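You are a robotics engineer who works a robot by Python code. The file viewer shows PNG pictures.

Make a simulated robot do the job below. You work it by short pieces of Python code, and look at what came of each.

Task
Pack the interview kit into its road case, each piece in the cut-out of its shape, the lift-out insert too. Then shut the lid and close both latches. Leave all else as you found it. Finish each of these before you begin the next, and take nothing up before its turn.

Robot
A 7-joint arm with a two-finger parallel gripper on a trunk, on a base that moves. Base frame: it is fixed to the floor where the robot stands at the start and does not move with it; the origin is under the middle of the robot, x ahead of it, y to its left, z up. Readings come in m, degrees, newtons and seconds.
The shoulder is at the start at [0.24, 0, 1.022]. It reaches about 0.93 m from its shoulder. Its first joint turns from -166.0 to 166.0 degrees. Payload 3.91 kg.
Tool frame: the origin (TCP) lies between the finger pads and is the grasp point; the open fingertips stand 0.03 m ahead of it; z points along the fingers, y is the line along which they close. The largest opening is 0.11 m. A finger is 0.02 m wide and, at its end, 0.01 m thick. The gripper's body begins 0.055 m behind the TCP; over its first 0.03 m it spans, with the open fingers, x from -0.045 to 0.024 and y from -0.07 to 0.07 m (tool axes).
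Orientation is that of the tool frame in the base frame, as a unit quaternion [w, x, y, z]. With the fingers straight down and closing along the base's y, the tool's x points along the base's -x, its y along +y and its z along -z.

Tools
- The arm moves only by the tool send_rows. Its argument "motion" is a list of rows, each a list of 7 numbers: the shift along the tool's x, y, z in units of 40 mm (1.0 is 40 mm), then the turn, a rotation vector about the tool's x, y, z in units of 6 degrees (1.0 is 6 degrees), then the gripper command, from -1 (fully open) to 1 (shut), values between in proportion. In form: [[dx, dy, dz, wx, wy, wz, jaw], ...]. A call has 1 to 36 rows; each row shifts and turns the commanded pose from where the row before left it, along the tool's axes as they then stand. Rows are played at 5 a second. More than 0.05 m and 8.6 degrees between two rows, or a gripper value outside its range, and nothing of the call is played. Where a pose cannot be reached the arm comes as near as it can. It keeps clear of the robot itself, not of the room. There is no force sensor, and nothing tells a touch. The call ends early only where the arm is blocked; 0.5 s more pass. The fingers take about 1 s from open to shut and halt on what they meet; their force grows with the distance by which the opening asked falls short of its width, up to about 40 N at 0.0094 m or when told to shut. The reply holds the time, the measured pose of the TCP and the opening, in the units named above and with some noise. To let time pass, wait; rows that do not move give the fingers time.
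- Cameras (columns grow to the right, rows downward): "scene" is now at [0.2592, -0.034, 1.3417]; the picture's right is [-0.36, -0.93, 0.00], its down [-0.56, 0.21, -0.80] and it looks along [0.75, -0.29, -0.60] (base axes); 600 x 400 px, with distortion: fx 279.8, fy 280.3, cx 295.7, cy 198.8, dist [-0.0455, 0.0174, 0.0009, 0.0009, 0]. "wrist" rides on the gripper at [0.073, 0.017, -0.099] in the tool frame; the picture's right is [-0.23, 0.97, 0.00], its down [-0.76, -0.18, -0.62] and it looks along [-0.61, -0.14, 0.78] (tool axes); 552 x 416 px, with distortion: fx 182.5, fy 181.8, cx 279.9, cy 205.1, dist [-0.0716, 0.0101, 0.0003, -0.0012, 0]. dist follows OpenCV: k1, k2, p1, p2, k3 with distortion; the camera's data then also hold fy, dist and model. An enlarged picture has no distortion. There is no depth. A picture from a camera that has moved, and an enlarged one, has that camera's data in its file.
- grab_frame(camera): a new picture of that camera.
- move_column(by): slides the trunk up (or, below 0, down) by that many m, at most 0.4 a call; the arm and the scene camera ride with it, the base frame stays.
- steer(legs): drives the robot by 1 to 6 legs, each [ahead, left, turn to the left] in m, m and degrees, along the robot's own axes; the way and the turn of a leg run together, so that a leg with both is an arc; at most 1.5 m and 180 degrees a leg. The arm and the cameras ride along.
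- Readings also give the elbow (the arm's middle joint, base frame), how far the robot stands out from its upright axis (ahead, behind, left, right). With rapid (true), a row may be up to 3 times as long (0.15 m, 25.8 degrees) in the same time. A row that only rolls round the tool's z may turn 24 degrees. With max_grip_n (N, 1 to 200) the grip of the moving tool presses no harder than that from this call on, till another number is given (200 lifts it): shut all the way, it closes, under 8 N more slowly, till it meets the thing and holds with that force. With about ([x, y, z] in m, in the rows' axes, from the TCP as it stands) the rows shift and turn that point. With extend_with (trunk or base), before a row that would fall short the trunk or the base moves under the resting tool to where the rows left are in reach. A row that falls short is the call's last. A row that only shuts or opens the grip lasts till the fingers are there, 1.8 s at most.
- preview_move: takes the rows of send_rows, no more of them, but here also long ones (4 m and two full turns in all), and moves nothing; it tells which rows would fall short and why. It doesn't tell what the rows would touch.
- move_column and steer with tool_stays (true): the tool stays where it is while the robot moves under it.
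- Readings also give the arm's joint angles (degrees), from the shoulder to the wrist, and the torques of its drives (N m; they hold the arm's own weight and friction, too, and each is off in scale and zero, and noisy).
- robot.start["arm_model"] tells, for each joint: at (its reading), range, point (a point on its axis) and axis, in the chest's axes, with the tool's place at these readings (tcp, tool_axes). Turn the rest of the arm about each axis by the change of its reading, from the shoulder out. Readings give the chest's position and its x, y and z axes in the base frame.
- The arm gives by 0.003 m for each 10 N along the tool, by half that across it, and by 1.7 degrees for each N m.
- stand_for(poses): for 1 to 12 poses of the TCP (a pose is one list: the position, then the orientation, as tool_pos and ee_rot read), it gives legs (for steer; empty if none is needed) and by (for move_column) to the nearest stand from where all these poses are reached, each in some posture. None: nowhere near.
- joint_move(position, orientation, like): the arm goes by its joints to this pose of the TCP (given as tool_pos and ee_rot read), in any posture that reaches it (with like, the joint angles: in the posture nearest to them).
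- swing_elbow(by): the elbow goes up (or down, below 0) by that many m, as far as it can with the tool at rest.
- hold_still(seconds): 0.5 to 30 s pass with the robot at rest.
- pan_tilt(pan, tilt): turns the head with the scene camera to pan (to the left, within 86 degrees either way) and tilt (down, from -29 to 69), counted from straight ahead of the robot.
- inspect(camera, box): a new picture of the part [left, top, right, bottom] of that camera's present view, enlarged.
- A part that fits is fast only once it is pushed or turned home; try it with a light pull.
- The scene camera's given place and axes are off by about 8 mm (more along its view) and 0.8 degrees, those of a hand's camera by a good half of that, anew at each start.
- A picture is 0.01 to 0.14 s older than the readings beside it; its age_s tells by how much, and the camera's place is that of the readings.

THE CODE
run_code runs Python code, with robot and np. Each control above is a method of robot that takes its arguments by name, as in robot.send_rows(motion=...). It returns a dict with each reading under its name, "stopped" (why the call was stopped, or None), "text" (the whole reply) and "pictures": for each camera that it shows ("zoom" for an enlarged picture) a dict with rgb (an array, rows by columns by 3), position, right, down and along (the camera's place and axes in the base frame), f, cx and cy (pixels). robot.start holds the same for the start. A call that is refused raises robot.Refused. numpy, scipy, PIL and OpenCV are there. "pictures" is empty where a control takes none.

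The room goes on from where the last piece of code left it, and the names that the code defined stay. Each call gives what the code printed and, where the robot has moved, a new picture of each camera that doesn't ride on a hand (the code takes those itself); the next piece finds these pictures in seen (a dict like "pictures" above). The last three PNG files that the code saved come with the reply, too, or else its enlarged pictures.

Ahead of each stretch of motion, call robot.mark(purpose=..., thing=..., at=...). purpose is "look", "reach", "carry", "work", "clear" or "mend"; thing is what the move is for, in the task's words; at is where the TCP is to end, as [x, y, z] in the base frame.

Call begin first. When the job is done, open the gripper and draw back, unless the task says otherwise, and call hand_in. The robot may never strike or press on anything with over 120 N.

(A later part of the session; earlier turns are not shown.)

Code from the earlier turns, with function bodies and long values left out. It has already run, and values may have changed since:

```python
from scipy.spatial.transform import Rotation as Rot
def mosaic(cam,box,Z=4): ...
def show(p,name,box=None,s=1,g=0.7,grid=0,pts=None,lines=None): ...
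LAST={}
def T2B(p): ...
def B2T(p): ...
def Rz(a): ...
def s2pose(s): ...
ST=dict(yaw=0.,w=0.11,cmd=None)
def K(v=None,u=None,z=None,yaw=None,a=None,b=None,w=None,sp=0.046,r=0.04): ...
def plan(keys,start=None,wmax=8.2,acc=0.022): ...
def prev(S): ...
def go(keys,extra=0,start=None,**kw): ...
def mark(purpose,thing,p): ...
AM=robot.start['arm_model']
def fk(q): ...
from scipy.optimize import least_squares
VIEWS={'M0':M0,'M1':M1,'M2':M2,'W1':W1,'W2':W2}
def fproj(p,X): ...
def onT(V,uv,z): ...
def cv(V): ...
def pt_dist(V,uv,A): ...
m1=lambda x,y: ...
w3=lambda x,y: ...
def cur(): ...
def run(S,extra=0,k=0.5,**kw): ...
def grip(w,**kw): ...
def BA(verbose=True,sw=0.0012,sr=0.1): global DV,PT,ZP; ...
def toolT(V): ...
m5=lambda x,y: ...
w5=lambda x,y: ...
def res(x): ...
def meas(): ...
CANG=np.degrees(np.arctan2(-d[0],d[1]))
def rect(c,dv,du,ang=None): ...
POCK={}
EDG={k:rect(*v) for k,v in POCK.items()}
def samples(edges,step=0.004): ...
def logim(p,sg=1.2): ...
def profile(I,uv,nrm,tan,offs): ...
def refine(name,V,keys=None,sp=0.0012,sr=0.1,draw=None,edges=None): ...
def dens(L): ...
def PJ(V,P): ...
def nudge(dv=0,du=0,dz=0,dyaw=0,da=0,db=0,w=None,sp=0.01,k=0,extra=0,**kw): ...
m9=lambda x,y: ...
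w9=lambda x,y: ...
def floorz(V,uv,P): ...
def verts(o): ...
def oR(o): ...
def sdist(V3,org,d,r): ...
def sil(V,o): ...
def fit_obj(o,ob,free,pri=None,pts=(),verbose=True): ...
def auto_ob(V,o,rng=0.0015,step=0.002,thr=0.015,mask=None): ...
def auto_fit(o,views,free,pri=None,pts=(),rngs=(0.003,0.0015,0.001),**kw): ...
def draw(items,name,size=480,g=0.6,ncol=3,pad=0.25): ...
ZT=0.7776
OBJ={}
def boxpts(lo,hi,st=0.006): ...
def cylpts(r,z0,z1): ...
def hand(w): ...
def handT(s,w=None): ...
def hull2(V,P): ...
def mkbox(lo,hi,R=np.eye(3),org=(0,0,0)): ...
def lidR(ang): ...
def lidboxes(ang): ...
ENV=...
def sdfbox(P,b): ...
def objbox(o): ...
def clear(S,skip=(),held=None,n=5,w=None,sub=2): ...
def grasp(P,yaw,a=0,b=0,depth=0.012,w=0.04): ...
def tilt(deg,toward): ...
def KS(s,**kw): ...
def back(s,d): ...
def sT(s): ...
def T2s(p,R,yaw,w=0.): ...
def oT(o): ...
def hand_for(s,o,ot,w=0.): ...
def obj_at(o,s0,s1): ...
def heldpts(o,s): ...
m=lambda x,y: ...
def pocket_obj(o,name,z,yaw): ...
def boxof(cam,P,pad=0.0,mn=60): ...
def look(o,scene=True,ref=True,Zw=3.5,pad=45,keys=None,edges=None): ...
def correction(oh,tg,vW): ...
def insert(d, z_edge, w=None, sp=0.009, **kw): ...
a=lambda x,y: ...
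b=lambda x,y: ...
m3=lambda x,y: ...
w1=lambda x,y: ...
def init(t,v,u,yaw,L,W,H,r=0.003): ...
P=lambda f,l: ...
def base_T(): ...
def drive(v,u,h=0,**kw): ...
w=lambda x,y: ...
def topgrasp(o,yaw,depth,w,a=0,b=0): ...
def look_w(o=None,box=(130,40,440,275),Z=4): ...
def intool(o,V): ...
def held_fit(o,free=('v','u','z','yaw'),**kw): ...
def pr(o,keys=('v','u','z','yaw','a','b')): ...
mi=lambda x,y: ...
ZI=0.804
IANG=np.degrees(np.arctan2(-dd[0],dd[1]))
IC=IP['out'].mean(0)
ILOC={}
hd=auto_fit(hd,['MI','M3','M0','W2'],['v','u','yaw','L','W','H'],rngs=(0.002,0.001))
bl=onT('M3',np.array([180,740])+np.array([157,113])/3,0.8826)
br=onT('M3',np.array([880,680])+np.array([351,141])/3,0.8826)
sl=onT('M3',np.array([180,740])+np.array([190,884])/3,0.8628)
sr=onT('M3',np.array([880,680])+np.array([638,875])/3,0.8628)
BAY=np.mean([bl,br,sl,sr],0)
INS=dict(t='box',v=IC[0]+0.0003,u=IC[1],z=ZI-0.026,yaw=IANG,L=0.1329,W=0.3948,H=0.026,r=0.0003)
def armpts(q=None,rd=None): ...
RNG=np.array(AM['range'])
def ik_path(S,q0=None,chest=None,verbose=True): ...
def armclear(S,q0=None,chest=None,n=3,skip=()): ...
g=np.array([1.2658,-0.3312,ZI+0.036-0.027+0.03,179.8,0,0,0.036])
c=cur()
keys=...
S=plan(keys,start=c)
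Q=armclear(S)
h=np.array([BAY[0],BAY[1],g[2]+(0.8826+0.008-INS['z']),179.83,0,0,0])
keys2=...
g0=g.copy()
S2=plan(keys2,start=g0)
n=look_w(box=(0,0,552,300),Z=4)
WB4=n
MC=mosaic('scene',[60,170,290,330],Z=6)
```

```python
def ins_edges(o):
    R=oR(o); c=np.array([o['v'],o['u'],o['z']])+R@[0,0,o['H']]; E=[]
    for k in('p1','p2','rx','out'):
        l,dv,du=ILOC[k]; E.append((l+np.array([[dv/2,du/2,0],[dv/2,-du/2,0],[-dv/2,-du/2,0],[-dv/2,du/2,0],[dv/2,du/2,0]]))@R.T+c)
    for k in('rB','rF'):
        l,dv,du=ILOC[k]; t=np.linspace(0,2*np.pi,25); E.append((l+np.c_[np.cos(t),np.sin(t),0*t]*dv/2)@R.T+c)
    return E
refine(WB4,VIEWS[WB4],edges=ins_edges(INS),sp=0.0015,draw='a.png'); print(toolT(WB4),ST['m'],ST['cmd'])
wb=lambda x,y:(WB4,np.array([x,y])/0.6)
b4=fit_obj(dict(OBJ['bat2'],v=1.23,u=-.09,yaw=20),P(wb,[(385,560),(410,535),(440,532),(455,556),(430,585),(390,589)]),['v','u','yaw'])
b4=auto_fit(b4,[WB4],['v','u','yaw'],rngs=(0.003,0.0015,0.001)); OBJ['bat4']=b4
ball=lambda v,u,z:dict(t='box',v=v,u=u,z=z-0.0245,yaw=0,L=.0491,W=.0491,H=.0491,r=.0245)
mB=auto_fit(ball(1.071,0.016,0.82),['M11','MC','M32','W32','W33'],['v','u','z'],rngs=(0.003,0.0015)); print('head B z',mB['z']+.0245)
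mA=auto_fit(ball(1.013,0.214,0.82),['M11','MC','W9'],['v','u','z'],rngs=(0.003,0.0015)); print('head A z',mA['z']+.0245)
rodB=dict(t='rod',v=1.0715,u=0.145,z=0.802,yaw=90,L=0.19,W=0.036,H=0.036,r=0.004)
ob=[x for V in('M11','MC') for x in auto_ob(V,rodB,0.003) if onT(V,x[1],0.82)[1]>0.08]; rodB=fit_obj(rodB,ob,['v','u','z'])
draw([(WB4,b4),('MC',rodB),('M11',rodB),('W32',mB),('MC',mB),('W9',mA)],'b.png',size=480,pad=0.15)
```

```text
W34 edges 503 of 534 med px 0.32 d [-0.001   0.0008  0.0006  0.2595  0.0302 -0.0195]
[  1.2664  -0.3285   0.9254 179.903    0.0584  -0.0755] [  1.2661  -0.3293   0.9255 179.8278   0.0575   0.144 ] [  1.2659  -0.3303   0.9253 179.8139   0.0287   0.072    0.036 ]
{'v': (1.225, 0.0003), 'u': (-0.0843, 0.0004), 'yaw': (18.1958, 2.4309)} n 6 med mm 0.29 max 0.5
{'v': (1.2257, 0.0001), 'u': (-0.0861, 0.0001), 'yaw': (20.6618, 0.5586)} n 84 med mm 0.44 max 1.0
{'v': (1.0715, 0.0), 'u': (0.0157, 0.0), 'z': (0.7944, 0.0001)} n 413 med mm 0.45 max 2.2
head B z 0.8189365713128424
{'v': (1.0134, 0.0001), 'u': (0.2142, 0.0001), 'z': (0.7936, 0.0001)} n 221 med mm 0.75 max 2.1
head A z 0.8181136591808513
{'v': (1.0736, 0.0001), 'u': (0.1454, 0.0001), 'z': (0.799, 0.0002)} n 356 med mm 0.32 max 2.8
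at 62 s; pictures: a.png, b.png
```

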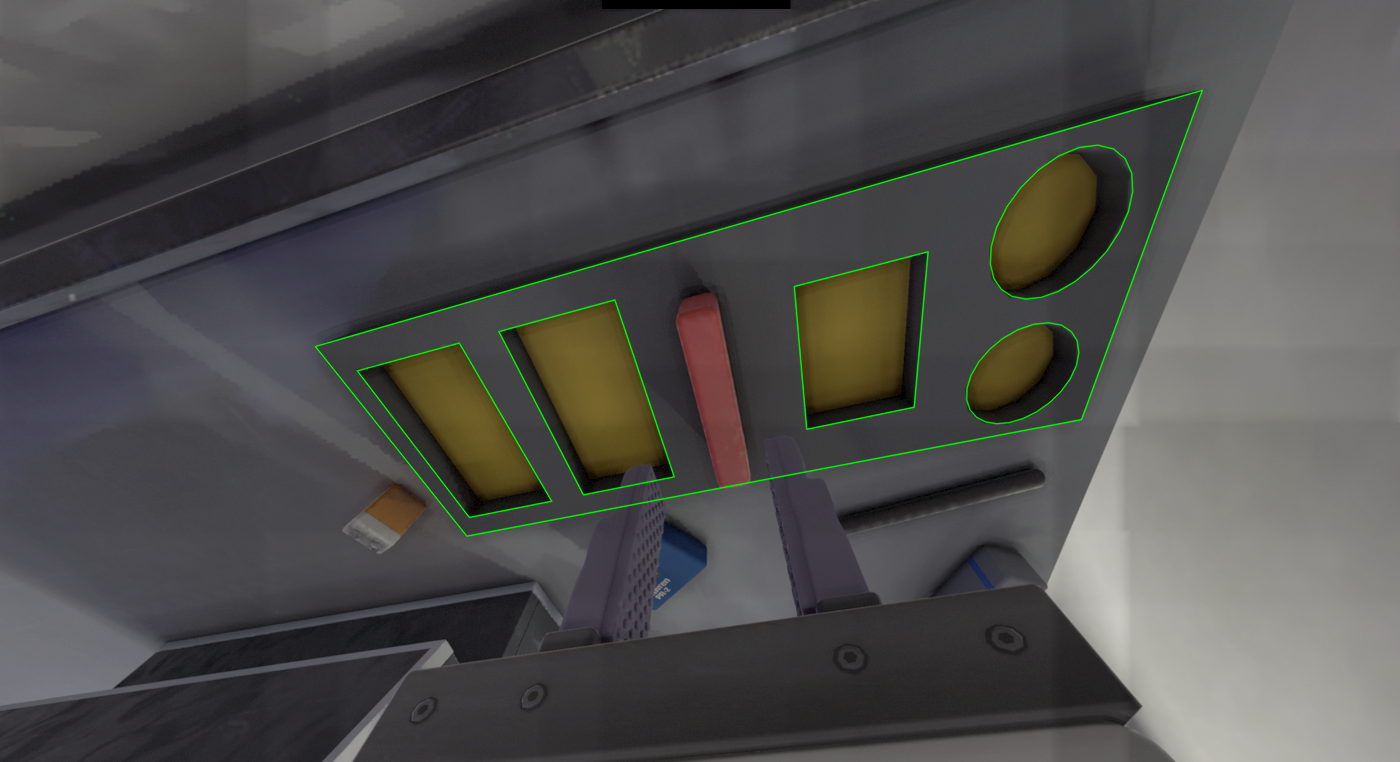

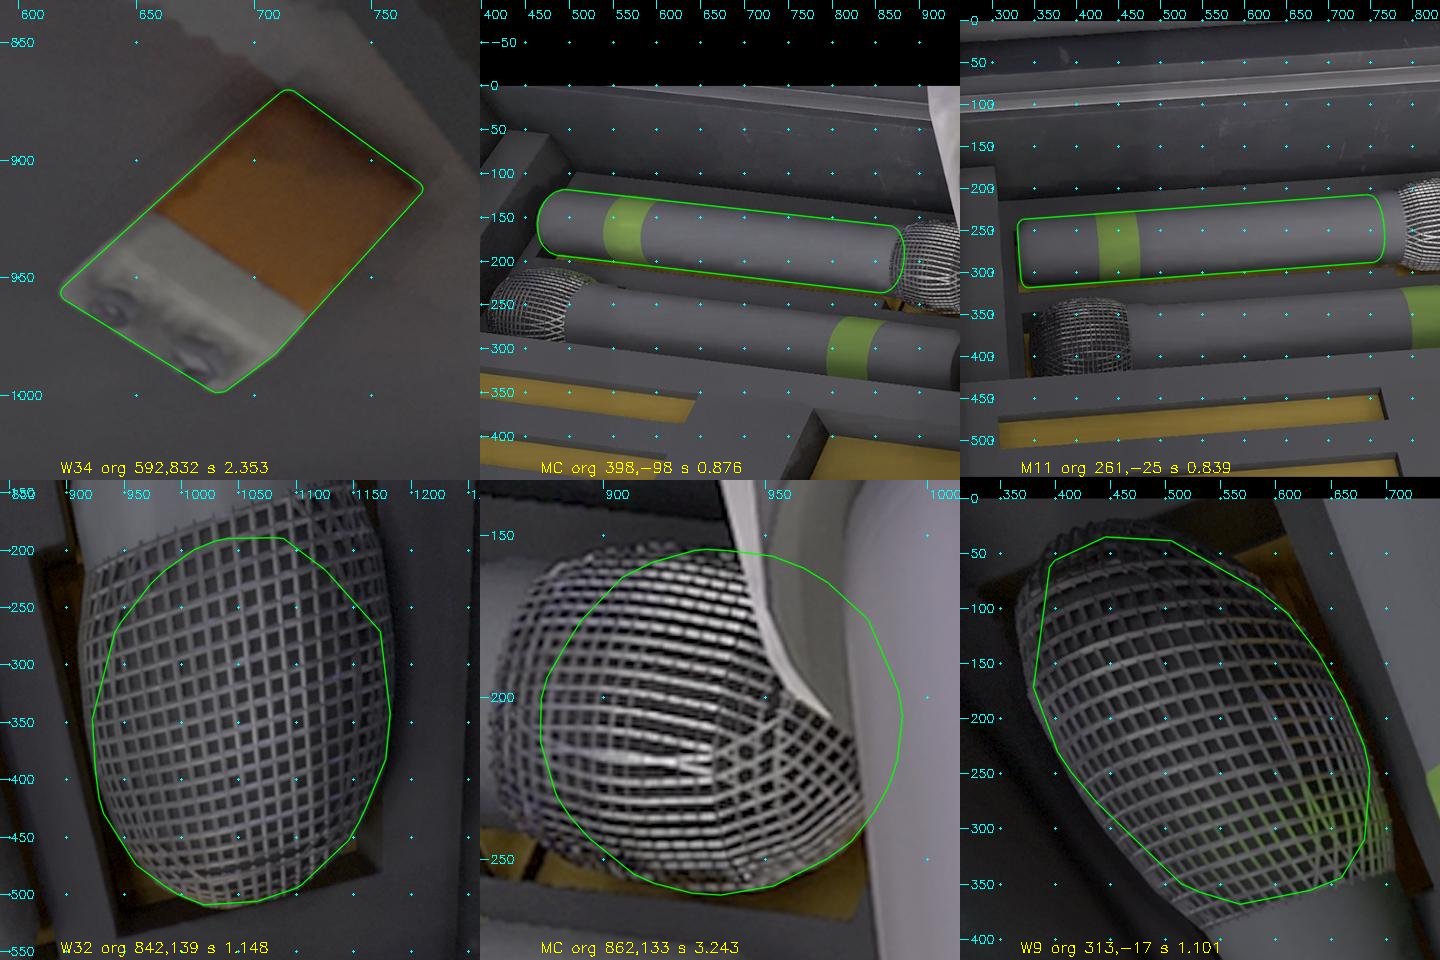

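```python
mark('reach','lift-out insert',g)
go([KS(g,u=-0.3322,z=0.87,r=0.01),KS(g,u=-0.3322,sp=0.02)])
w_=grip(0); n=look_w(box=(0,0,552,280),Z=3); refine(n,VIEWS[n],edges=ins_edges(INS),sp=0.002,sr=0.2); G=np.r_[toolT(n),0]; print(G)
hv=hand_for(G,INS,dict(INS,v=BAY[0],u=BAY[1],z=0.8826+0.007,yaw=CANG)); print(hv)
del OBJ['ins'],OBJ['handle']
keys2=[K(1.268,-0.340,0.875,sp=0.025,r=0.015),K(1.265,-0.372,0.975,r=0.04,sp=0.04),K(1.02,-0.36,0.985,r=0.06,sp=0.04),K(1.025,0.068,0.985,r=0.04,sp=0.04),KS(hv,sp=0.02)]
S2=plan(keys2,acc=0.015); clear(S2,held=heldpts(INS,G),w=0.018,n=6)
if abs(w_-0.0175)<0.003:
    mark('carry','lift-out insert',hv-[0,0,0.043,0,0,0,0]); run(S2)
    W=mosaic('wrist',[0,0,552,280],Z=3.5); refine('WI',W,keys=['ant1','ant2','bat2','bat3','bat4','plug','tri','rim'],sp=0.0015); sI=np.r_[toolT('WI'),0]; oh=obj_at(INS,G,sI); pr(oh)
    show(W,'a.png',None,0.68,g=0.55,lines=[PJ('WI',dens(L)) for L in ins_edges(oh)+[EDG[k] for k in('ant1','plug','tri','rim')]])
    M=mosaic('scene',[70,140,300,310],Z=6); refine('MI2',M); show(M,'b.png',None,1,g=0.55,lines=[PJ('MI2',dens(L)) for L in ins_edges(oh)])
```

```text
t 63.2 rows 4 at [  1.265   -0.3322   0.8431 179.8131   0.0418   0.119 ] err mm [-0.8  0.   0.1] deg [0.01 0.04 0.12] width 0.0361 
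  q [-29.4, 86.2, 99.1, 65.6, 89.7, 80.3, -36.1] elbow [ 0.959 -0.153  1.111] tau [-0.5, 22.02, -7.76, 1.73, 0.03, -0.03, -0.07]
grip: t 63.9 width 0.0174 at [  1.2649  -0.3321   0.8432 179.8119   0.0326   0.1111] 
W35 edges 479 of 515 med px 0.36 d [-0.0004  0.0013 -0.0002  0.1744  0.0274 -0.0071]
[  1.2655  -0.3314   0.8439 179.8605   0.023   -0.0571   0.    ]
[  1.0412   0.0748   0.9555 179.9383   0.0231  -0.0571   0.    ]
clear: [(('held', 'table'), -0.5, 0.0), (('held', 'caseB'), 6.6, 23.0), (('held', 'caseL'), 6.7, 23.0), (('held', 'caseR'), 6.8, 23.0), (('held', 'lidB'), 18.7, 23.0), (('held', 'lidL'), 18.8, 23.0)]
t 68.9 rows 23 at [  1.041    0.0745   0.9549 179.9033   0.0664   0.18  ] err mm [-0.2 -0.2 -0.5] deg [-0.03  0.04  0.24] width 0.0174 
  q [-87.3, 91.8, 89.3, 90.7, 88.3, 90.9, -3.1] elbow [0.684 0.059 1.152] tau [0.4, 19.15, -10.48, 1.7, -0.01, -0.02, -0.03]
WI edges 357 of 712 med px 0.41 d [-0.0008 -0.0009  0.0004 -0.0283 -0.1251  0.0864]
{'v': 1.0418, 'u': 0.0757, 'z': 0.8889, 'yaw': -0.2294, 'a': 0.0755, 'b': 0.193}
MI2 edges 720 of 1021 med px 0.14 d [-0.0004 -0.0003  0.0009 -0.011  -0.0156  0.01  ]
at 69 s; pictures: scene, a.png, b.png
```

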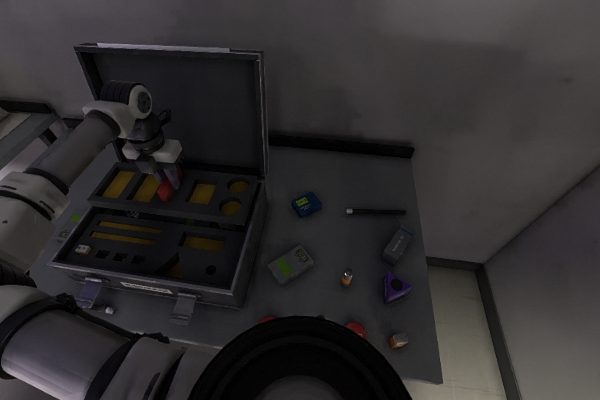

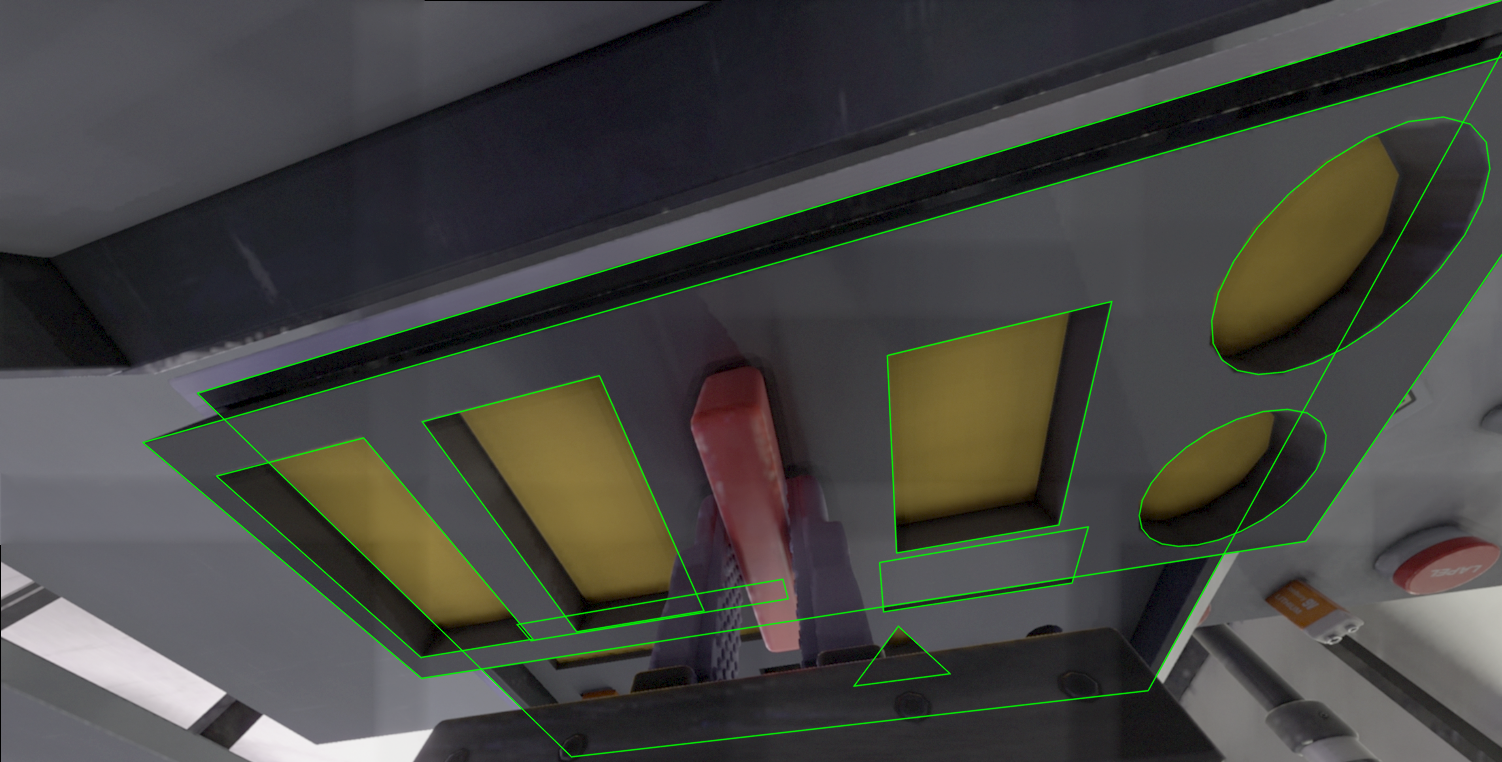

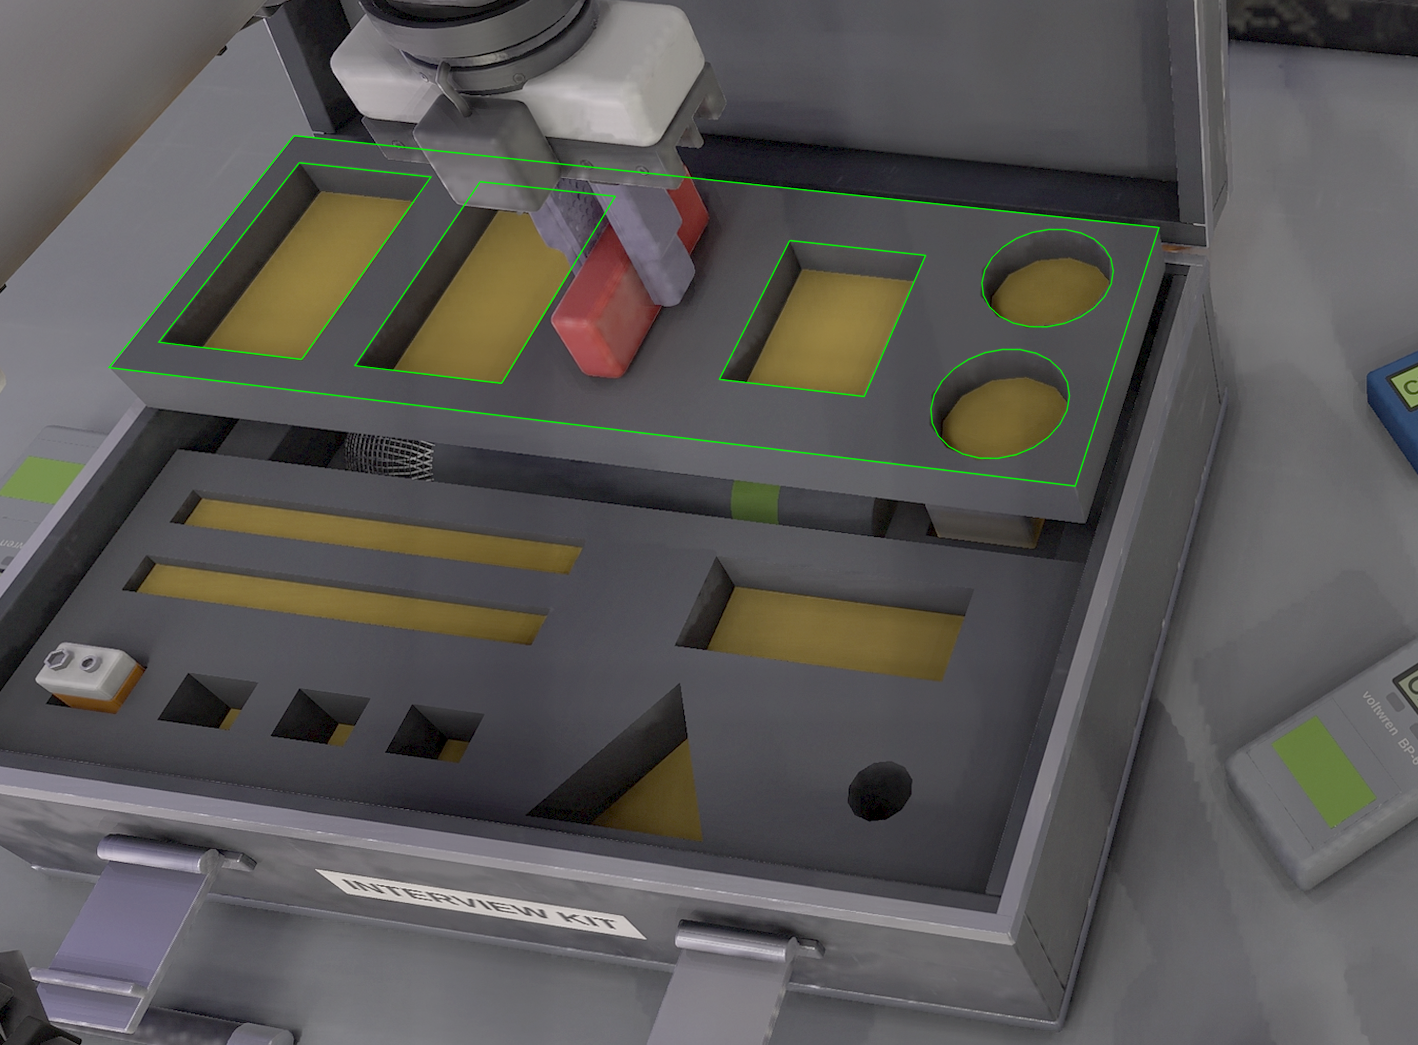

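```python
def fit_ins(o,views,free=('v','u','z','yaw','a','b')):
    Is={V:logim(VIEWS[V]) for V in views}; free=list(free); x0=np.array([o.get(k,0) for k in free],float); sc=np.array([.3 if k in('yaw','a','b') else .002 for k in free])
    for rng in(0.003,0.0015,0.0008):
        data=[]; P,D=samples(ins_edges(o)); 
        for V in views:
            c=cv(V); PB,DB=T2B(P),T2B(D); dep=(PB-c['position'])@c['along']; uv=fproj(c,PB); H,W=Is[V].shape[:2]; ok=(dep>.03)&(uv[:,0]>15)&(uv[:,1]>15)&(uv[:,0]<W-15)&(uv[:,1]<H-15)
            tan=fproj(c,PB+DB*1e-3)-uv; tan/=np.linalg.norm(tan,axis=1)[:,None]; nrm=np.c_[-tan[:,1],tan[:,0]]; lim=np.maximum(rng*c['f']/np.maximum(dep,.05),2); offs=np.arange(-np.ceil(lim.max())-1,np.ceil(lim.max())+1.01,0.25)
            g=profile(Is[V],uv,nrm,tan,offs); pk=np.zeros_like(g,bool); pk[:,1:-1]=(g[:,1:-1]>=g[:,:-2])&(g[:,1:-1]>g[:,2:])
            s_=np.where(pk&(np.abs(offs)[None]<lim[:,None])&(g>0.02),np.minimum(g,.06)*np.exp(-0.5*(offs[None]/lim[:,None]*1.5)**2),0); ok&=s_.max(1)>0
            data.append((c,ok,(uv+nrm*offs[s_.argmax(1)][:,None])[ok],nrm[ok]))
        L=(P-[o['v'],o['u'],o['z']])@oR(o)
        def res(x):
            oo={**o,**dict(zip(free,x))}; X=T2B(L@oR(oo).T+[oo['v'],oo['u'],oo['z']]); return np.concatenate([((fproj(c,X[ok])-t)*n).sum(1) for c,ok,t,n in data]+[(x-x0)/sc])
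        s=least_squares(res,[o.get(k,0) for k in free],loss='cauchy',x_scale=sc); o={**o,**dict(zip(free,s.x))}
    pr(o); print('n',len(s.fun),'med',np.median(np.abs(s.fun)).round(2)); return o
oh=fit_ins(oh,['WI','MI2'])
d=correction(oh,dict(INS,v=BAY[0]-0.0007,u=BAY[1],z=0.8826-0.006,yaw=CANG,a=0,b=0),'WI')
tau0=LAST['joint torques'][1]
insert(d,oh['z']-0.8826,sp=0.005)
M=mosaic('scene',[70,140,300,310],Z=6); refine('MI3',M); o2=fit_ins(obj_at(oh,sI,np.r_[ST['m'],0]),['MI3']); print('torque change',LAST['joint torques'][1]-tau0)
show(M,'b.png',[50,100,1300,620],1.2,g=0.55,lines=[PJ('MI3',dens(L)) for L in ins_edges(o2)])
```

```text
{'v': 1.0418, 'u': 0.0756, 'z': 0.8889, 'yaw': -0.1938, 'a': 0.0458, 'b': 0.3365}
n 977 med 0.49
delta mm [ -1.5  -0.4 -12.3] deg [ 0.03 -0.05 -0.34]
t 69.9 rows 3 at [  1.0387   0.0726   0.9426 179.8608   0.1578  -0.3206] err mm [-0.8 -1.7 -0.3] deg [-0.09  0.16 -0.05] width 0.0174 
  q [-87.8, 90.9, 90.1, 91.8, 89.4, 89.6, -3.5] elbow [0.677 0.059 1.149] tau [-0.03, 18.81, -10.16, 1.84, -0.16, -0.02, -0.04]
MI3 edges 750 of 1021 med px 0.18 d [ 0.     -0.      0.0012  0.008  -0.0656  0.0195]
{'v': 1.042, 'u': 0.0744, 'z': 0.8759, 'yaw': -0.1784, 'a': 0.191, 'b': -0.4313}
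n 500 med 0.25
torque change -0.33999999999999986
at 70 s; pictures: scene, b.png
```

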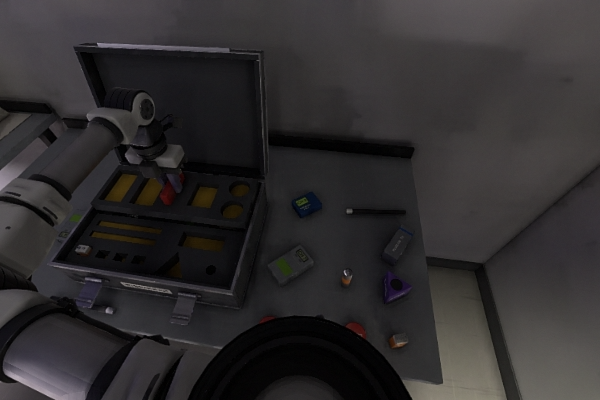

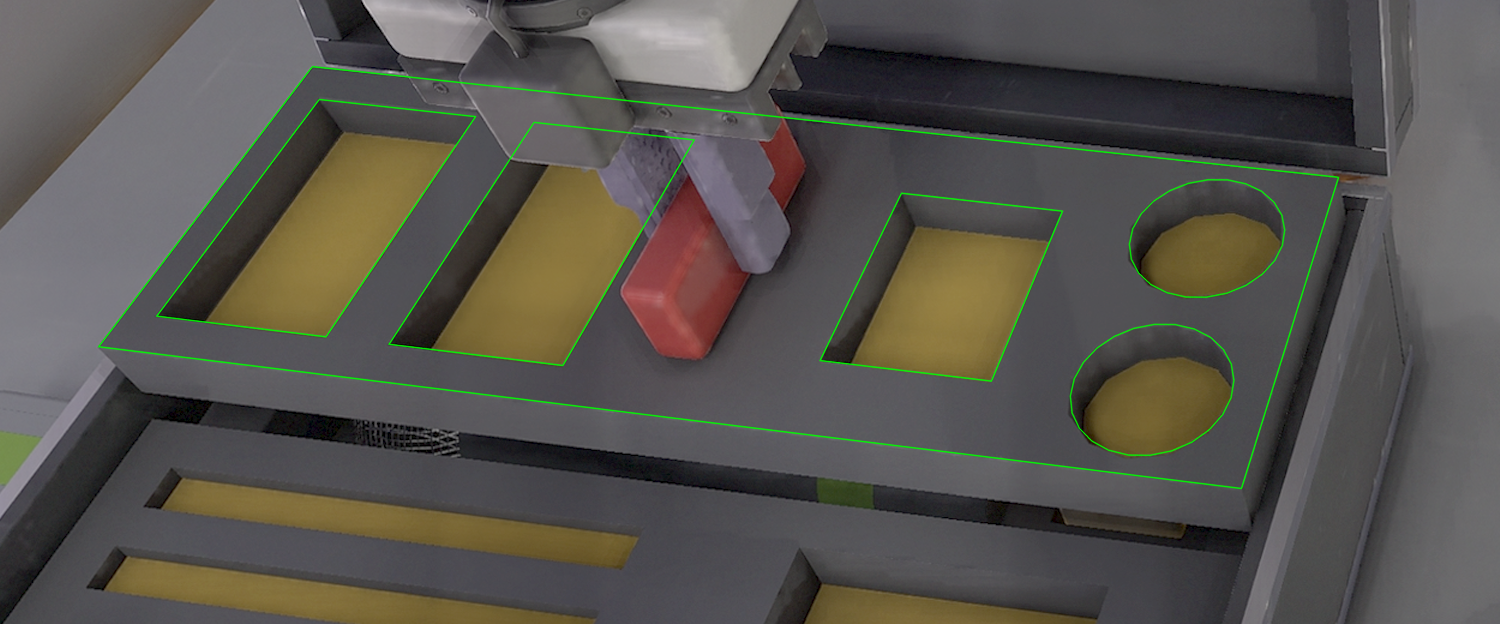

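```python
c=cur(); go([K(c[0]+0.0004,c[1]+0.0006,c[2]-0.010,sp=0.007,r=0.002),K(z=c[2]-0.0303,sp=0.007)],k=0)
M=mosaic('scene',[70,140,300,310],Z=6); refine('MI4',M,keys=['ant1','ant2','bat2','bat3','bat4','plug','tri','rim']); o3=fit_ins(dict(o2,z=0.846,a=0,b=0),['MI4'])
show(M,'b.png',[50,100,1300,620],1.2,g=0.55,lines=[PJ('MI4',dens(L)) for L in ins_edges(o3)])
```

```text
t 71.3 rows 5 at [  1.0397   0.0746   0.9122 179.7933   0.1293  -0.2934] err mm [-0.3 -0.3 -0.4] deg [-0.15  0.13 -0.02] width 0.0174 
  q [-87.6, 88.8, 92.4, 91.2, 91.4, 87.3, -3.2] elbow [0.678 0.063 1.131] tau [0.8, 18.68, -9.88, 1.66, -0.11, 0.02, -0.01]
MI4 edges 651 of 691 med px 0.19 d [-0.0006 -0.0003  0.0006  0.0063  0.     -0.0101]
{'v': 1.0427, 'u': 0.0765, 'z': 0.8452, 'yaw': -0.263, 'a': 0.1058, 'b': -0.7927}
n 499 med 0.51
at 71 s; pictures: scene, b.png
```

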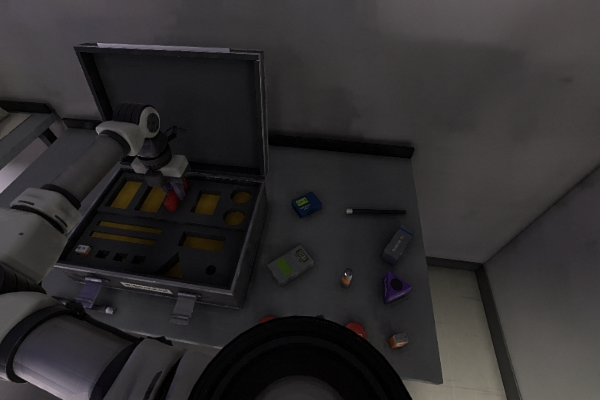

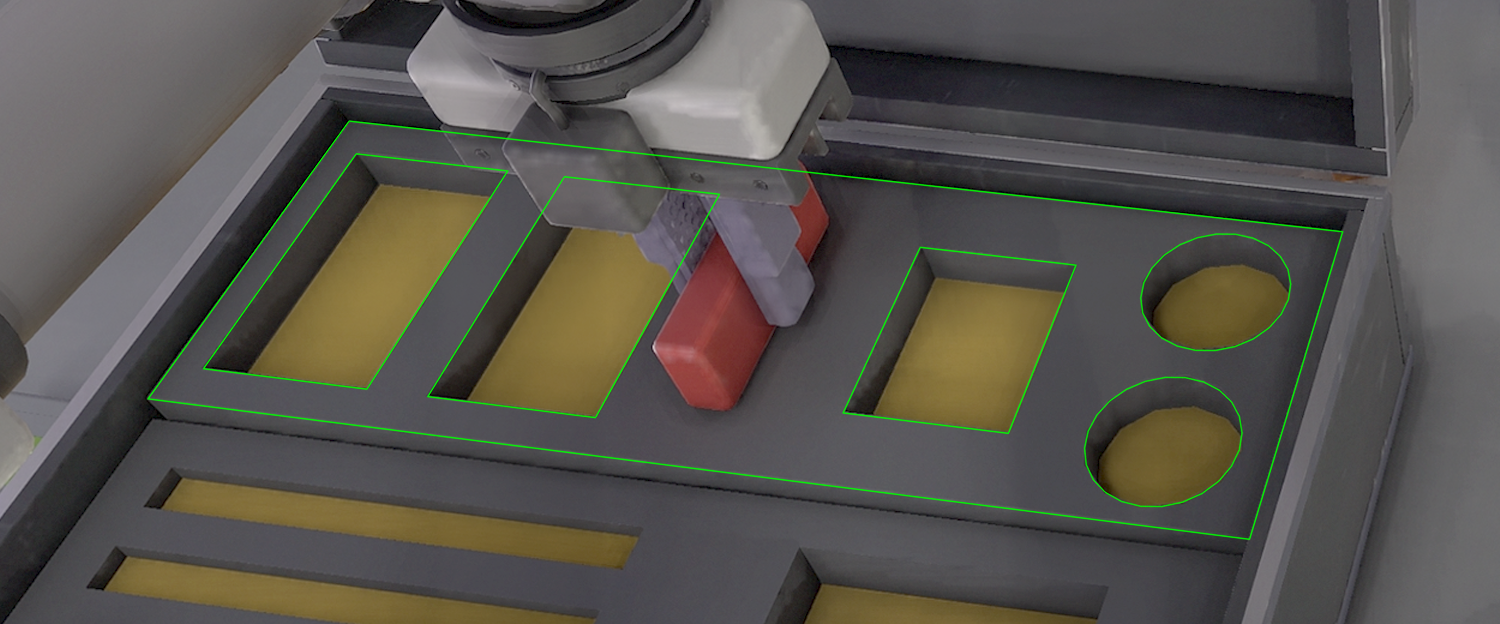

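```python
ENV['insert']=mkbox((.975,-.122,.846),(1.109,.274,.872)); ENV['ihandle']=mkbox((.997,.066,.872),(1.088,.085,.908))
OBJ['bat1']=pocket_obj(OBJ['bat2'],'bat1',0.834,90)
o=OBJ['bat4']
for tl in(35,40,45):
    hd_=o['yaw']-90
    g=grasp([o['v'],o['u'],ZT+0.0453-0.007],hd_+360,*tilt(tl,hd_),depth=0.004,w=0.040); print('tilt',tl,g)
    keys=[K(z=0.965,w=0.034,r=0.04),K(1.03,-0.27,0.985,255,20,8,0.04,r=0.08),KS(back(g,0.11)+[0,-0.03,0,0,0,0,0],r=0.05),KS(back(g,0.035),r=0.01),KS(g,sp=0.015)]
    c=cur();c[6]=0.034; S=plan(keys,start=c); clear(S[1:],n=5,skip=['bat4']); Q=armclear(S)
    tg=pocket_obj(o,'bat2',0.835,-90+CANG); h=hand_for(g,o,tg,0.036); print(h); clear(h,n=4); armclear(h,q0=LAST['joint angles'])
prev(S)
```

```text
tilt 35 [  1.2309  -0.1      0.8372 290.6618  32.7488  12.3498   0.04  ]
clear: [(('body', 'lidtop'), 3.8, 20.0), (('body', 'lidR'), 3.8, 20.0), (('fing', 'ihandle'), 6.8, 0.0), (('body', 'lidB'), 10.5, 20.0), (('fing', 'insert'), 26.9, 0.0)]
ik end q [ -34.   90.  115.   58.  102.   93. -136.] max err 0.0003
arm: [(('fore', 'lidR'), -20, 21), (('fore', 'lidtop'), -9, 21), (('elbow', 'lidR'), 35, 18)] elbow end [ 0.944 -0.12   1.127]
[  0.8526   0.1949   0.8946 179.8329  -0.1021 -34.9999   0.036 ]
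clear: [(('fing', 'foamF'), 1.5, 0.0), (('fing', 'bat1'), 4.7, 0.0), (('fing', 'caseF'), 12.9, 0.0), (('fing', 'latchL'), 33.6, 0.0)]
ik end q [-129.   68.   84.  101.   92.   70.   33.] max err 0.0
arm: [(('fore', 'latchL'), 150, 0), (('fore', 'caseF'), 150, 0), (('fore', 'caseL'), 165, 0)] elbow end [ 0.445 -0.015  1.012]
tilt 40 [  1.2315  -0.1017   0.8358 290.6618  37.4272  14.1141   0.04  ]
clear: [(('fing', 'ihandle'), 6.8, 0.0), (('body', 'lidtop'), 6.9, 20.0), (('body', 'lidR'), 6.9, 20.0), (('body', 'lidB'), 11.6, 20.0), (('fing', 'insert'), 27.0, 0.0)]
ik end q [ -31.   90.  118.   56.  103.   95. -136.] max err 0.0003
arm: [(('fore', 'lidR'), -6, 21), (('fore', 'lidtop'), 3, 21), (('elbow', 'lidR'), 28, 19)] elbow end [ 0.952 -0.137  1.124]
[  0.8508   0.1949   0.8932 179.8329  -0.1167 -39.9998   0.036 ]
clear: [(('fing', 'foamF'), 1.0, 0.0), (('fing', 'bat1'), 4.8, 0.0), (('fing', 'caseF'), 10.2, 0.0), (('fing', 'latchL'), 31.7, 0.0)]
ik end q [-131.   65.   83.  102.   91.   68.   36.] max err 0.0001
arm: [(('fore', 'latchL'), 141, 0), (('fore', 'caseF'), 146, 0), (('fore', 'caseL'), 162, 0)] elbow end [ 0.441 -0.028  0.992]
tilt 45 [  1.2321  -0.1033   0.8343 290.6618  42.1056  15.8783   0.04  ]
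clear: [(('fing', 'ihandle'), 6.8, 0.0), (('body', 'lidtop'), 12.1, 20.0), (('body', 'lidR'), 12.1, 20.0), (('body', 'lidB'), 13.9, 20.0), (('fing', 'insert'), 27.2, 0.0)]
ik end q [ -28.   89.  121.   53.  104.   97. -136.] max err 0.0003
arm: [(('fore', 'lidR'), 4, 21), (('fore', 'lidtop'), 14, 21), (('elbow', 'lidR'), 23, 21)] elbow end [ 0.96  -0.154  1.118]
[  0.8491   0.1949   0.8917 179.8329  -0.1313 -44.9998   0.036 ]
clear: [(('fing', 'foamF'), 0.6, 0.0), (('fing', 'bat1'), 4.2, 0.0), (('fing', 'caseF'), 7.5, 0.0), (('fing', 'latchL'), 29.5, 0.0)]
ik end q [-133.   61.   82.  102.   90.   67.   40.] max err 0.0
arm: [(('fore', 'latchL'), 131, 0), (('fore', 'caseF'), 143, 0), (('fore', 'caseL'), 159, 0)] elbow end [ 0.438 -0.041  0.974]
21 rows: every row is in reach
at 71 s; pictures: scene
```

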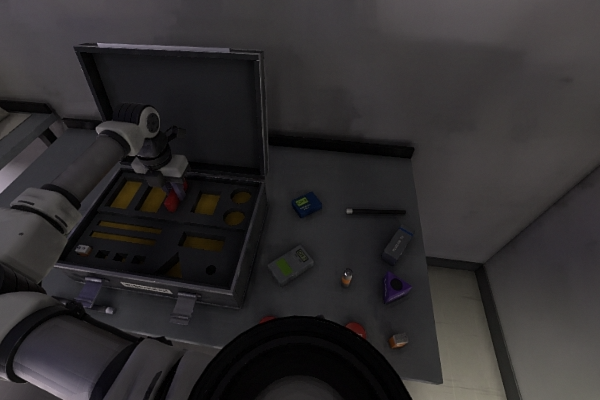

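```python
tl=47; g=grasp([o['v'],o['u'],ZT+0.0453-0.007],hd_+360,*tilt(tl,hd_),depth=0.004,w=0.040)
keys=[K(z=0.965,w=0.034,r=0.04),K(1.03,-0.27,0.985,255,20,8,0.04,r=0.08),KS(back(g,0.11)+[0,-0.03,0,0,0,0,0],r=0.05),KS(back(g,0.05))]
mark('clear','lift-out insert',[1.04,0.075,0.965]); grip(0.034)
mark('reach','9 V battery',g); go(keys)
S=plan([KS(g,sp=0.015)]); clear(S,skip=['bat4']); armclear(S)
n=look_w(box=(150,0,450,275),Z=4); b4=auto_fit(OBJ['bat4'],[n],['v','u','yaw'],rngs=(0.004,0.002,0.001)); draw([(n,b4)],'a.png',size=600,pad=0.8)
M=mosaic('scene',[200,40,400,220],Z=4); VIEWS['Mx']=M; show(M,'b.png',None,1.2,g=0.6)
M=mosaic('scene',[70,140,300,310],Z=6); refine('MI5',M,keys=['ant1','ant2','bat2','bat3','bat4','plug','tri','rim']); o4=fit_ins(dict(o3,a=0,b=0,z=0.8459),['MI5'],free=('v','u','yaw')); o4=fit_ins(o4,['MI5']);show(M,'c.png',[50,100,1300,620],1.1,g=0.55,lines=[PJ('MI5',dens(L)) for L in ins_edges(o4)])
```

```text
grip: t 72.0 width 0.0333 at [  1.0397   0.0745   0.9123 179.7963   0.1267  -0.2873] 
t 76.2 rows 19 at [  1.247   -0.1372   0.8696 290.9412  43.7968  16.501 ] err mm [1.7 0.9 1.9] deg [ 0.28 -0.18 -0.08] width 0.0395 
  q [-21.9, 93.4, 125.5, 49.6, 96.4, 99.4, -136.0] elbow [ 0.972 -0.186  1.142] tau [0.43, 24.4, -4.93, -2.19, 0.49, 0.54, -0.03]
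clear: [(('body', 'lidtop'), 14.5, 4.0), (('body', 'lidR'), 14.5, 4.0), (('body', 'lidB'), 15.6, 4.0), (('fing', 'table'), 28.3, 4.0), (('fing', 'lidtop'), 35.6, 4.0)]
ik end q [ -25.   91.  127.   51.   98.   96. -136.] max err 0.0002
arm: [(('fore', 'lidR'), 13, 4), (('fore', 'lidtop'), 22, 4), (('elbow', 'lidR'), 23, 4)] elbow end [ 0.965 -0.169  1.125]
{'v': (1.2256, 0.0001), 'u': (-0.0846, 0.0001), 'yaw': (19.0949, 0.482)} n 64 med mm 0.19 max 0.4
MI5 edges 617 of 690 med px 0.22 d [-0.0004 -0.0002  0.0007 -0.0001 -0.0179 -0.0006]
{'v': 1.0416, 'u': 0.0749, 'z': 0.8459, 'yaw': -0.4316, 'a': 0.0, 'b': 0.0}
n 469 med 0.58
{'v': 1.0413, 'u': 0.0751, 'z': 0.8458, 'yaw': -0.336, 'a': -0.104, 'b': -0.1507}
n 477 med 0.26
at 76 s; pictures: scene, a.png, b.png, c.png
```

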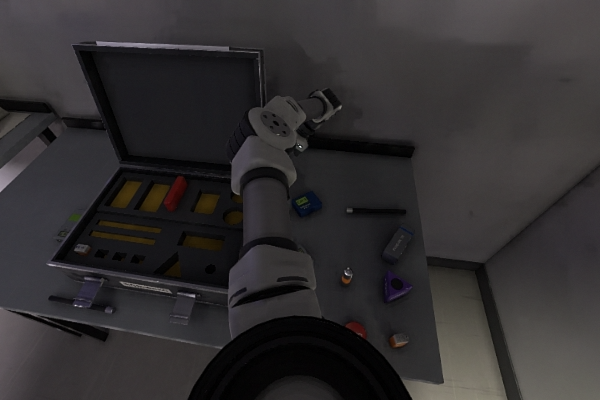

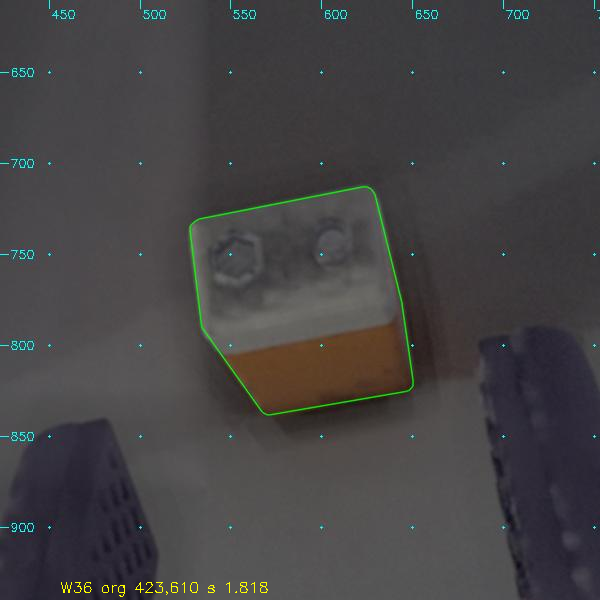

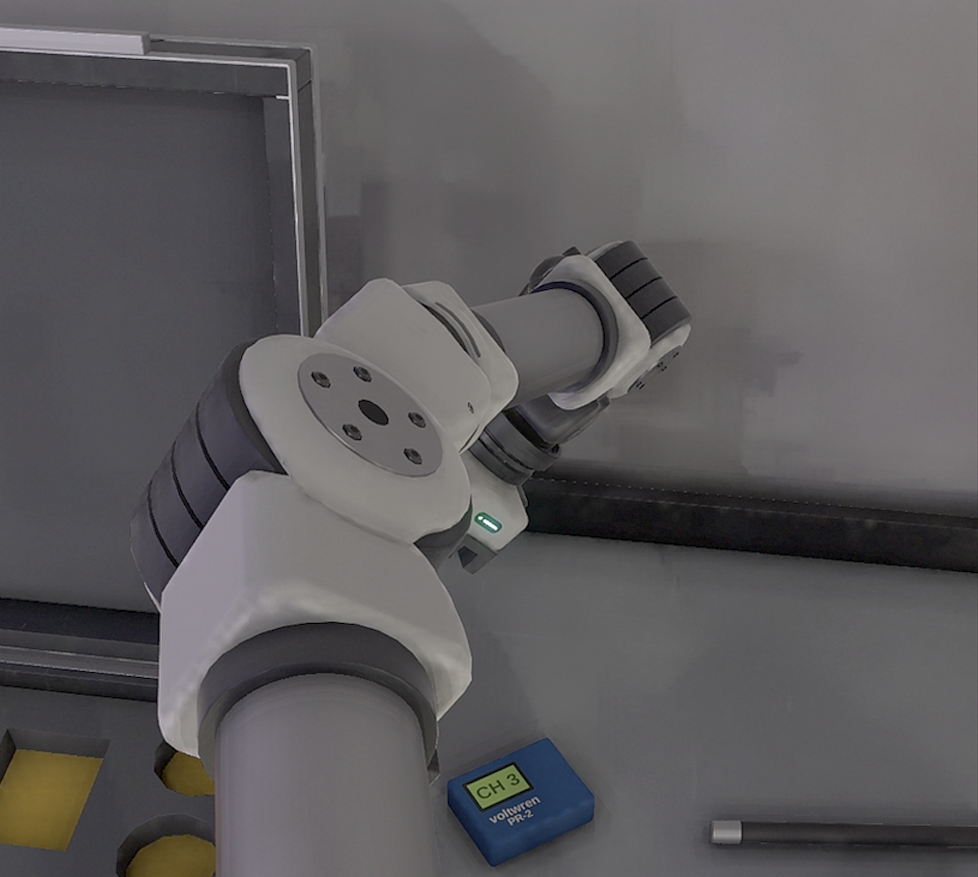

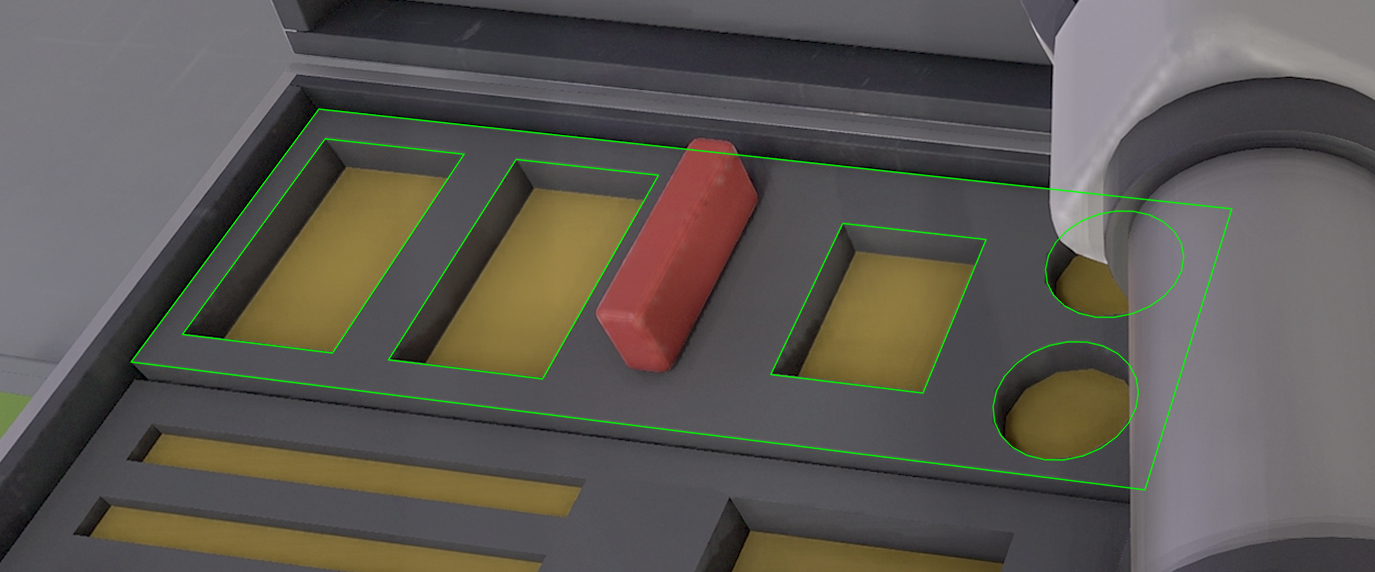

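```python
INS=dict(o4,a=0,b=0,z=0.8459,yaw=-0.35)
IE=ins_edges(INS); EDG.update({'ip1':IE[0],'ip2':IE[1],'irx':IE[2],'irB':IE[4],'irF':IE[5]})
for k in('mB','mB2','psu','bat1'): EDG.pop(k,None)
for k in('p1','p2','rx','rB','rF'): POCK[k]=(np.array([INS['v'],INS['u'],0.8719])+Rz(INS['yaw'])@ILOC[k][0],ILOC[k][1],ILOC[k][2]); print(k,POCK[k])
o=dict(b4,yaw=19.8); hd_=o['yaw']-90
g=grasp([o['v'],o['u'],ZT+0.0453-0.007],hd_+360,*tilt(tl,hd_),depth=0.004,w=0.040)
mark('reach','9 V battery',g); go([KS(back(g,0.02),sp=0.025,r=0.005),KS(g,sp=0.012)])
n=look_w(box=(200,60,400,275),Z=5); b4=auto_fit(o,[n],['v','u','yaw']); intool(b4,n); draw([(n,b4)],'a.png',size=600,pad=0.8)
```

```text
p1 (array([1.0419, 0.2298, 0.8719]), np.float64(0.10254486725586275), np.float64(0.062013135580497696))
p2 (array([1.0416, 0.1449, 0.8719]), np.float64(0.10274852436102813), np.float64(0.062126999172621516))
rx (array([1.0408, 0.    , 0.8719]), np.float64(0.07461926205482428), np.float64(0.05939688058188428))
rB (array([ 1.0732, -0.0836,  0.8719]), np.float64(0.053705366811373556), np.float64(0.053705366811373556))
rF (array([ 1.0077, -0.0829,  0.8719]), np.float64(0.0532682669756644), np.float64(0.0532682669756644))
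t 77.5 rows 4 at [  1.231   -0.1023   0.8342 289.9679  44.0634  15.714 ] err mm [-1.   0.3  0.6] deg [ 0.17 -0.16 -0.21] width 0.0395 
  q [-26.3, 91.8, 127.3, 53.4, 98.5, 95.1, -136.9] elbow [ 0.965 -0.164  1.129] tau [0.36, 23.82, -4.89, -1.78, 0.46, 0.77, -0.08]
{'v': (1.2264, 0.0001), 'u': (-0.0862, 0.0001), 'yaw': (20.4539, 0.4395)} n 60 med mm 0.16 max 0.4
top centre in tool mm [ 3.1 -0.2 20. ] yaw obj-tool 0.41
at 77 s; pictures: scene, a.png
```

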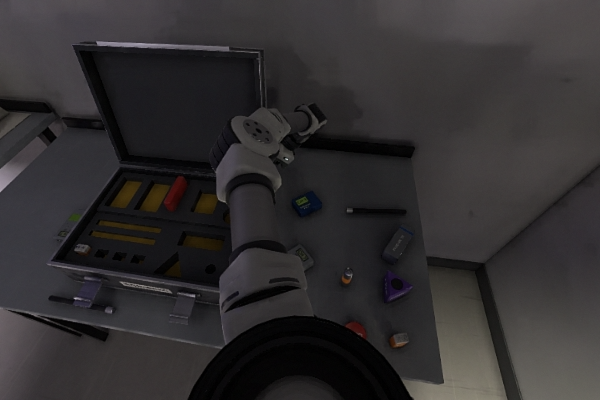

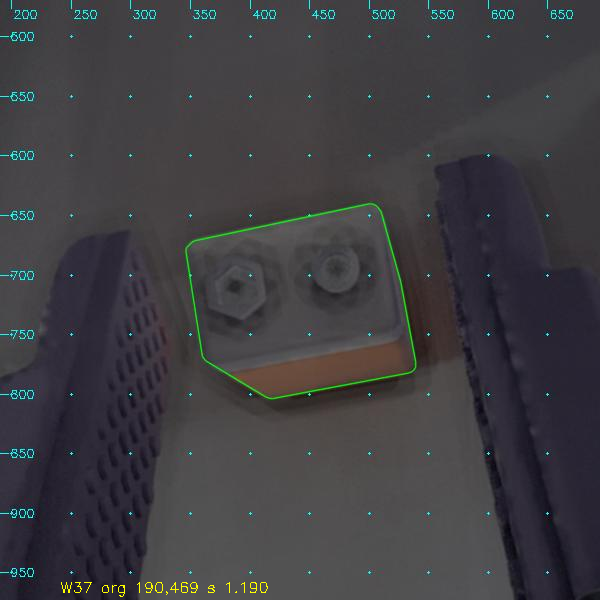

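```python
w_=grip(0); n,ob_,G=held_fit(b4); del OBJ['bat4']
tg=pocket_obj(ob_,'bat4',0.8628+0.008,-90+CANG); h=hand_for(G,ob_,tg); print(h)
k1=back(G,0.07); k1[2]+=0.005
keys=[KS(back(G,0.012)+[0,0,0.008,0,0,0,0],sp=0.02,r=0.008),KS(k1,r=0.03),K(1.22,-0.225,0.935,285,40,8,r=0.05),K(1.03,-0.24,0.99,250,33,-12,r=0.09),KS(h,z=0.99,r=0.045),KS(h,sp=0.03)]
S=plan(keys); clear(S,held=heldpts(ob_,G),w=0.025,n=7); armclear(S); prev(S)
hh=h.copy(); hh[2]-=0.0368; clear(hh,w=0.036)
```

```text
grip: t 78.2 width 0.0247 at [  1.2309  -0.1023   0.8343 289.923   44.0328  15.6381] 
{'v': (1.2249, 0.0001), 'u': (-0.0863, 0.0001), 'z': (0.7768, 0.0005), 'yaw': (18.9927, 0.4894)} n 58 med mm 0.28 max 0.9
top centre in tool mm [ 2.8 -1.6 20.9] yaw obj-tool -1.05
[  0.8502   0.1011   0.9284 180.8826   0.3693 -46.681    0.    ]
clear: [(('held', 'table'), -1.3, 0.0), (('held', 'foamF'), 8.0, 20.0), (('body', 'lidtop'), 11.8, 0.0), (('body', 'lidR'), 11.8, 0.0), (('body', 'lidB'), 13.0, 0.0), (('held', 'caseF'), 26.0, 19.5), (('fing', 'table'), 28.5, 0.0)]
ik end q [-139.   94.  104.  122.   72.   33.   30.] max err 0.0002
arm: [(('fore', 'lidR'), 12, 0), (('fore', 'lidtop'), 21, 0), (('elbow', 'lidR'), 24, 0)] elbow end [ 0.377 -0.035  1.157]
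20 rows: would fall short: row 14, 16 (row 14: the arm would meet the robot's body; short by 0.012 m and 2.0 degrees; another posture of the arm reaches the last pose; with extend_with the robot looks for a place from which the rows are in reach)
clear: [(('fing', 'foamF'), 0.8, 0.0), (('fing', 'caseF'), 7.8, 0.0), (('body', 'caseF'), 37.5, 0.0), (('fing', 'latchL'), 42.2, 0.0), (('body', 'latchL'), 46.6, 0.0)]
at 78 s; pictures: scene, 649_zoom.png, 650_zoom.png, 651_zoom.png
```

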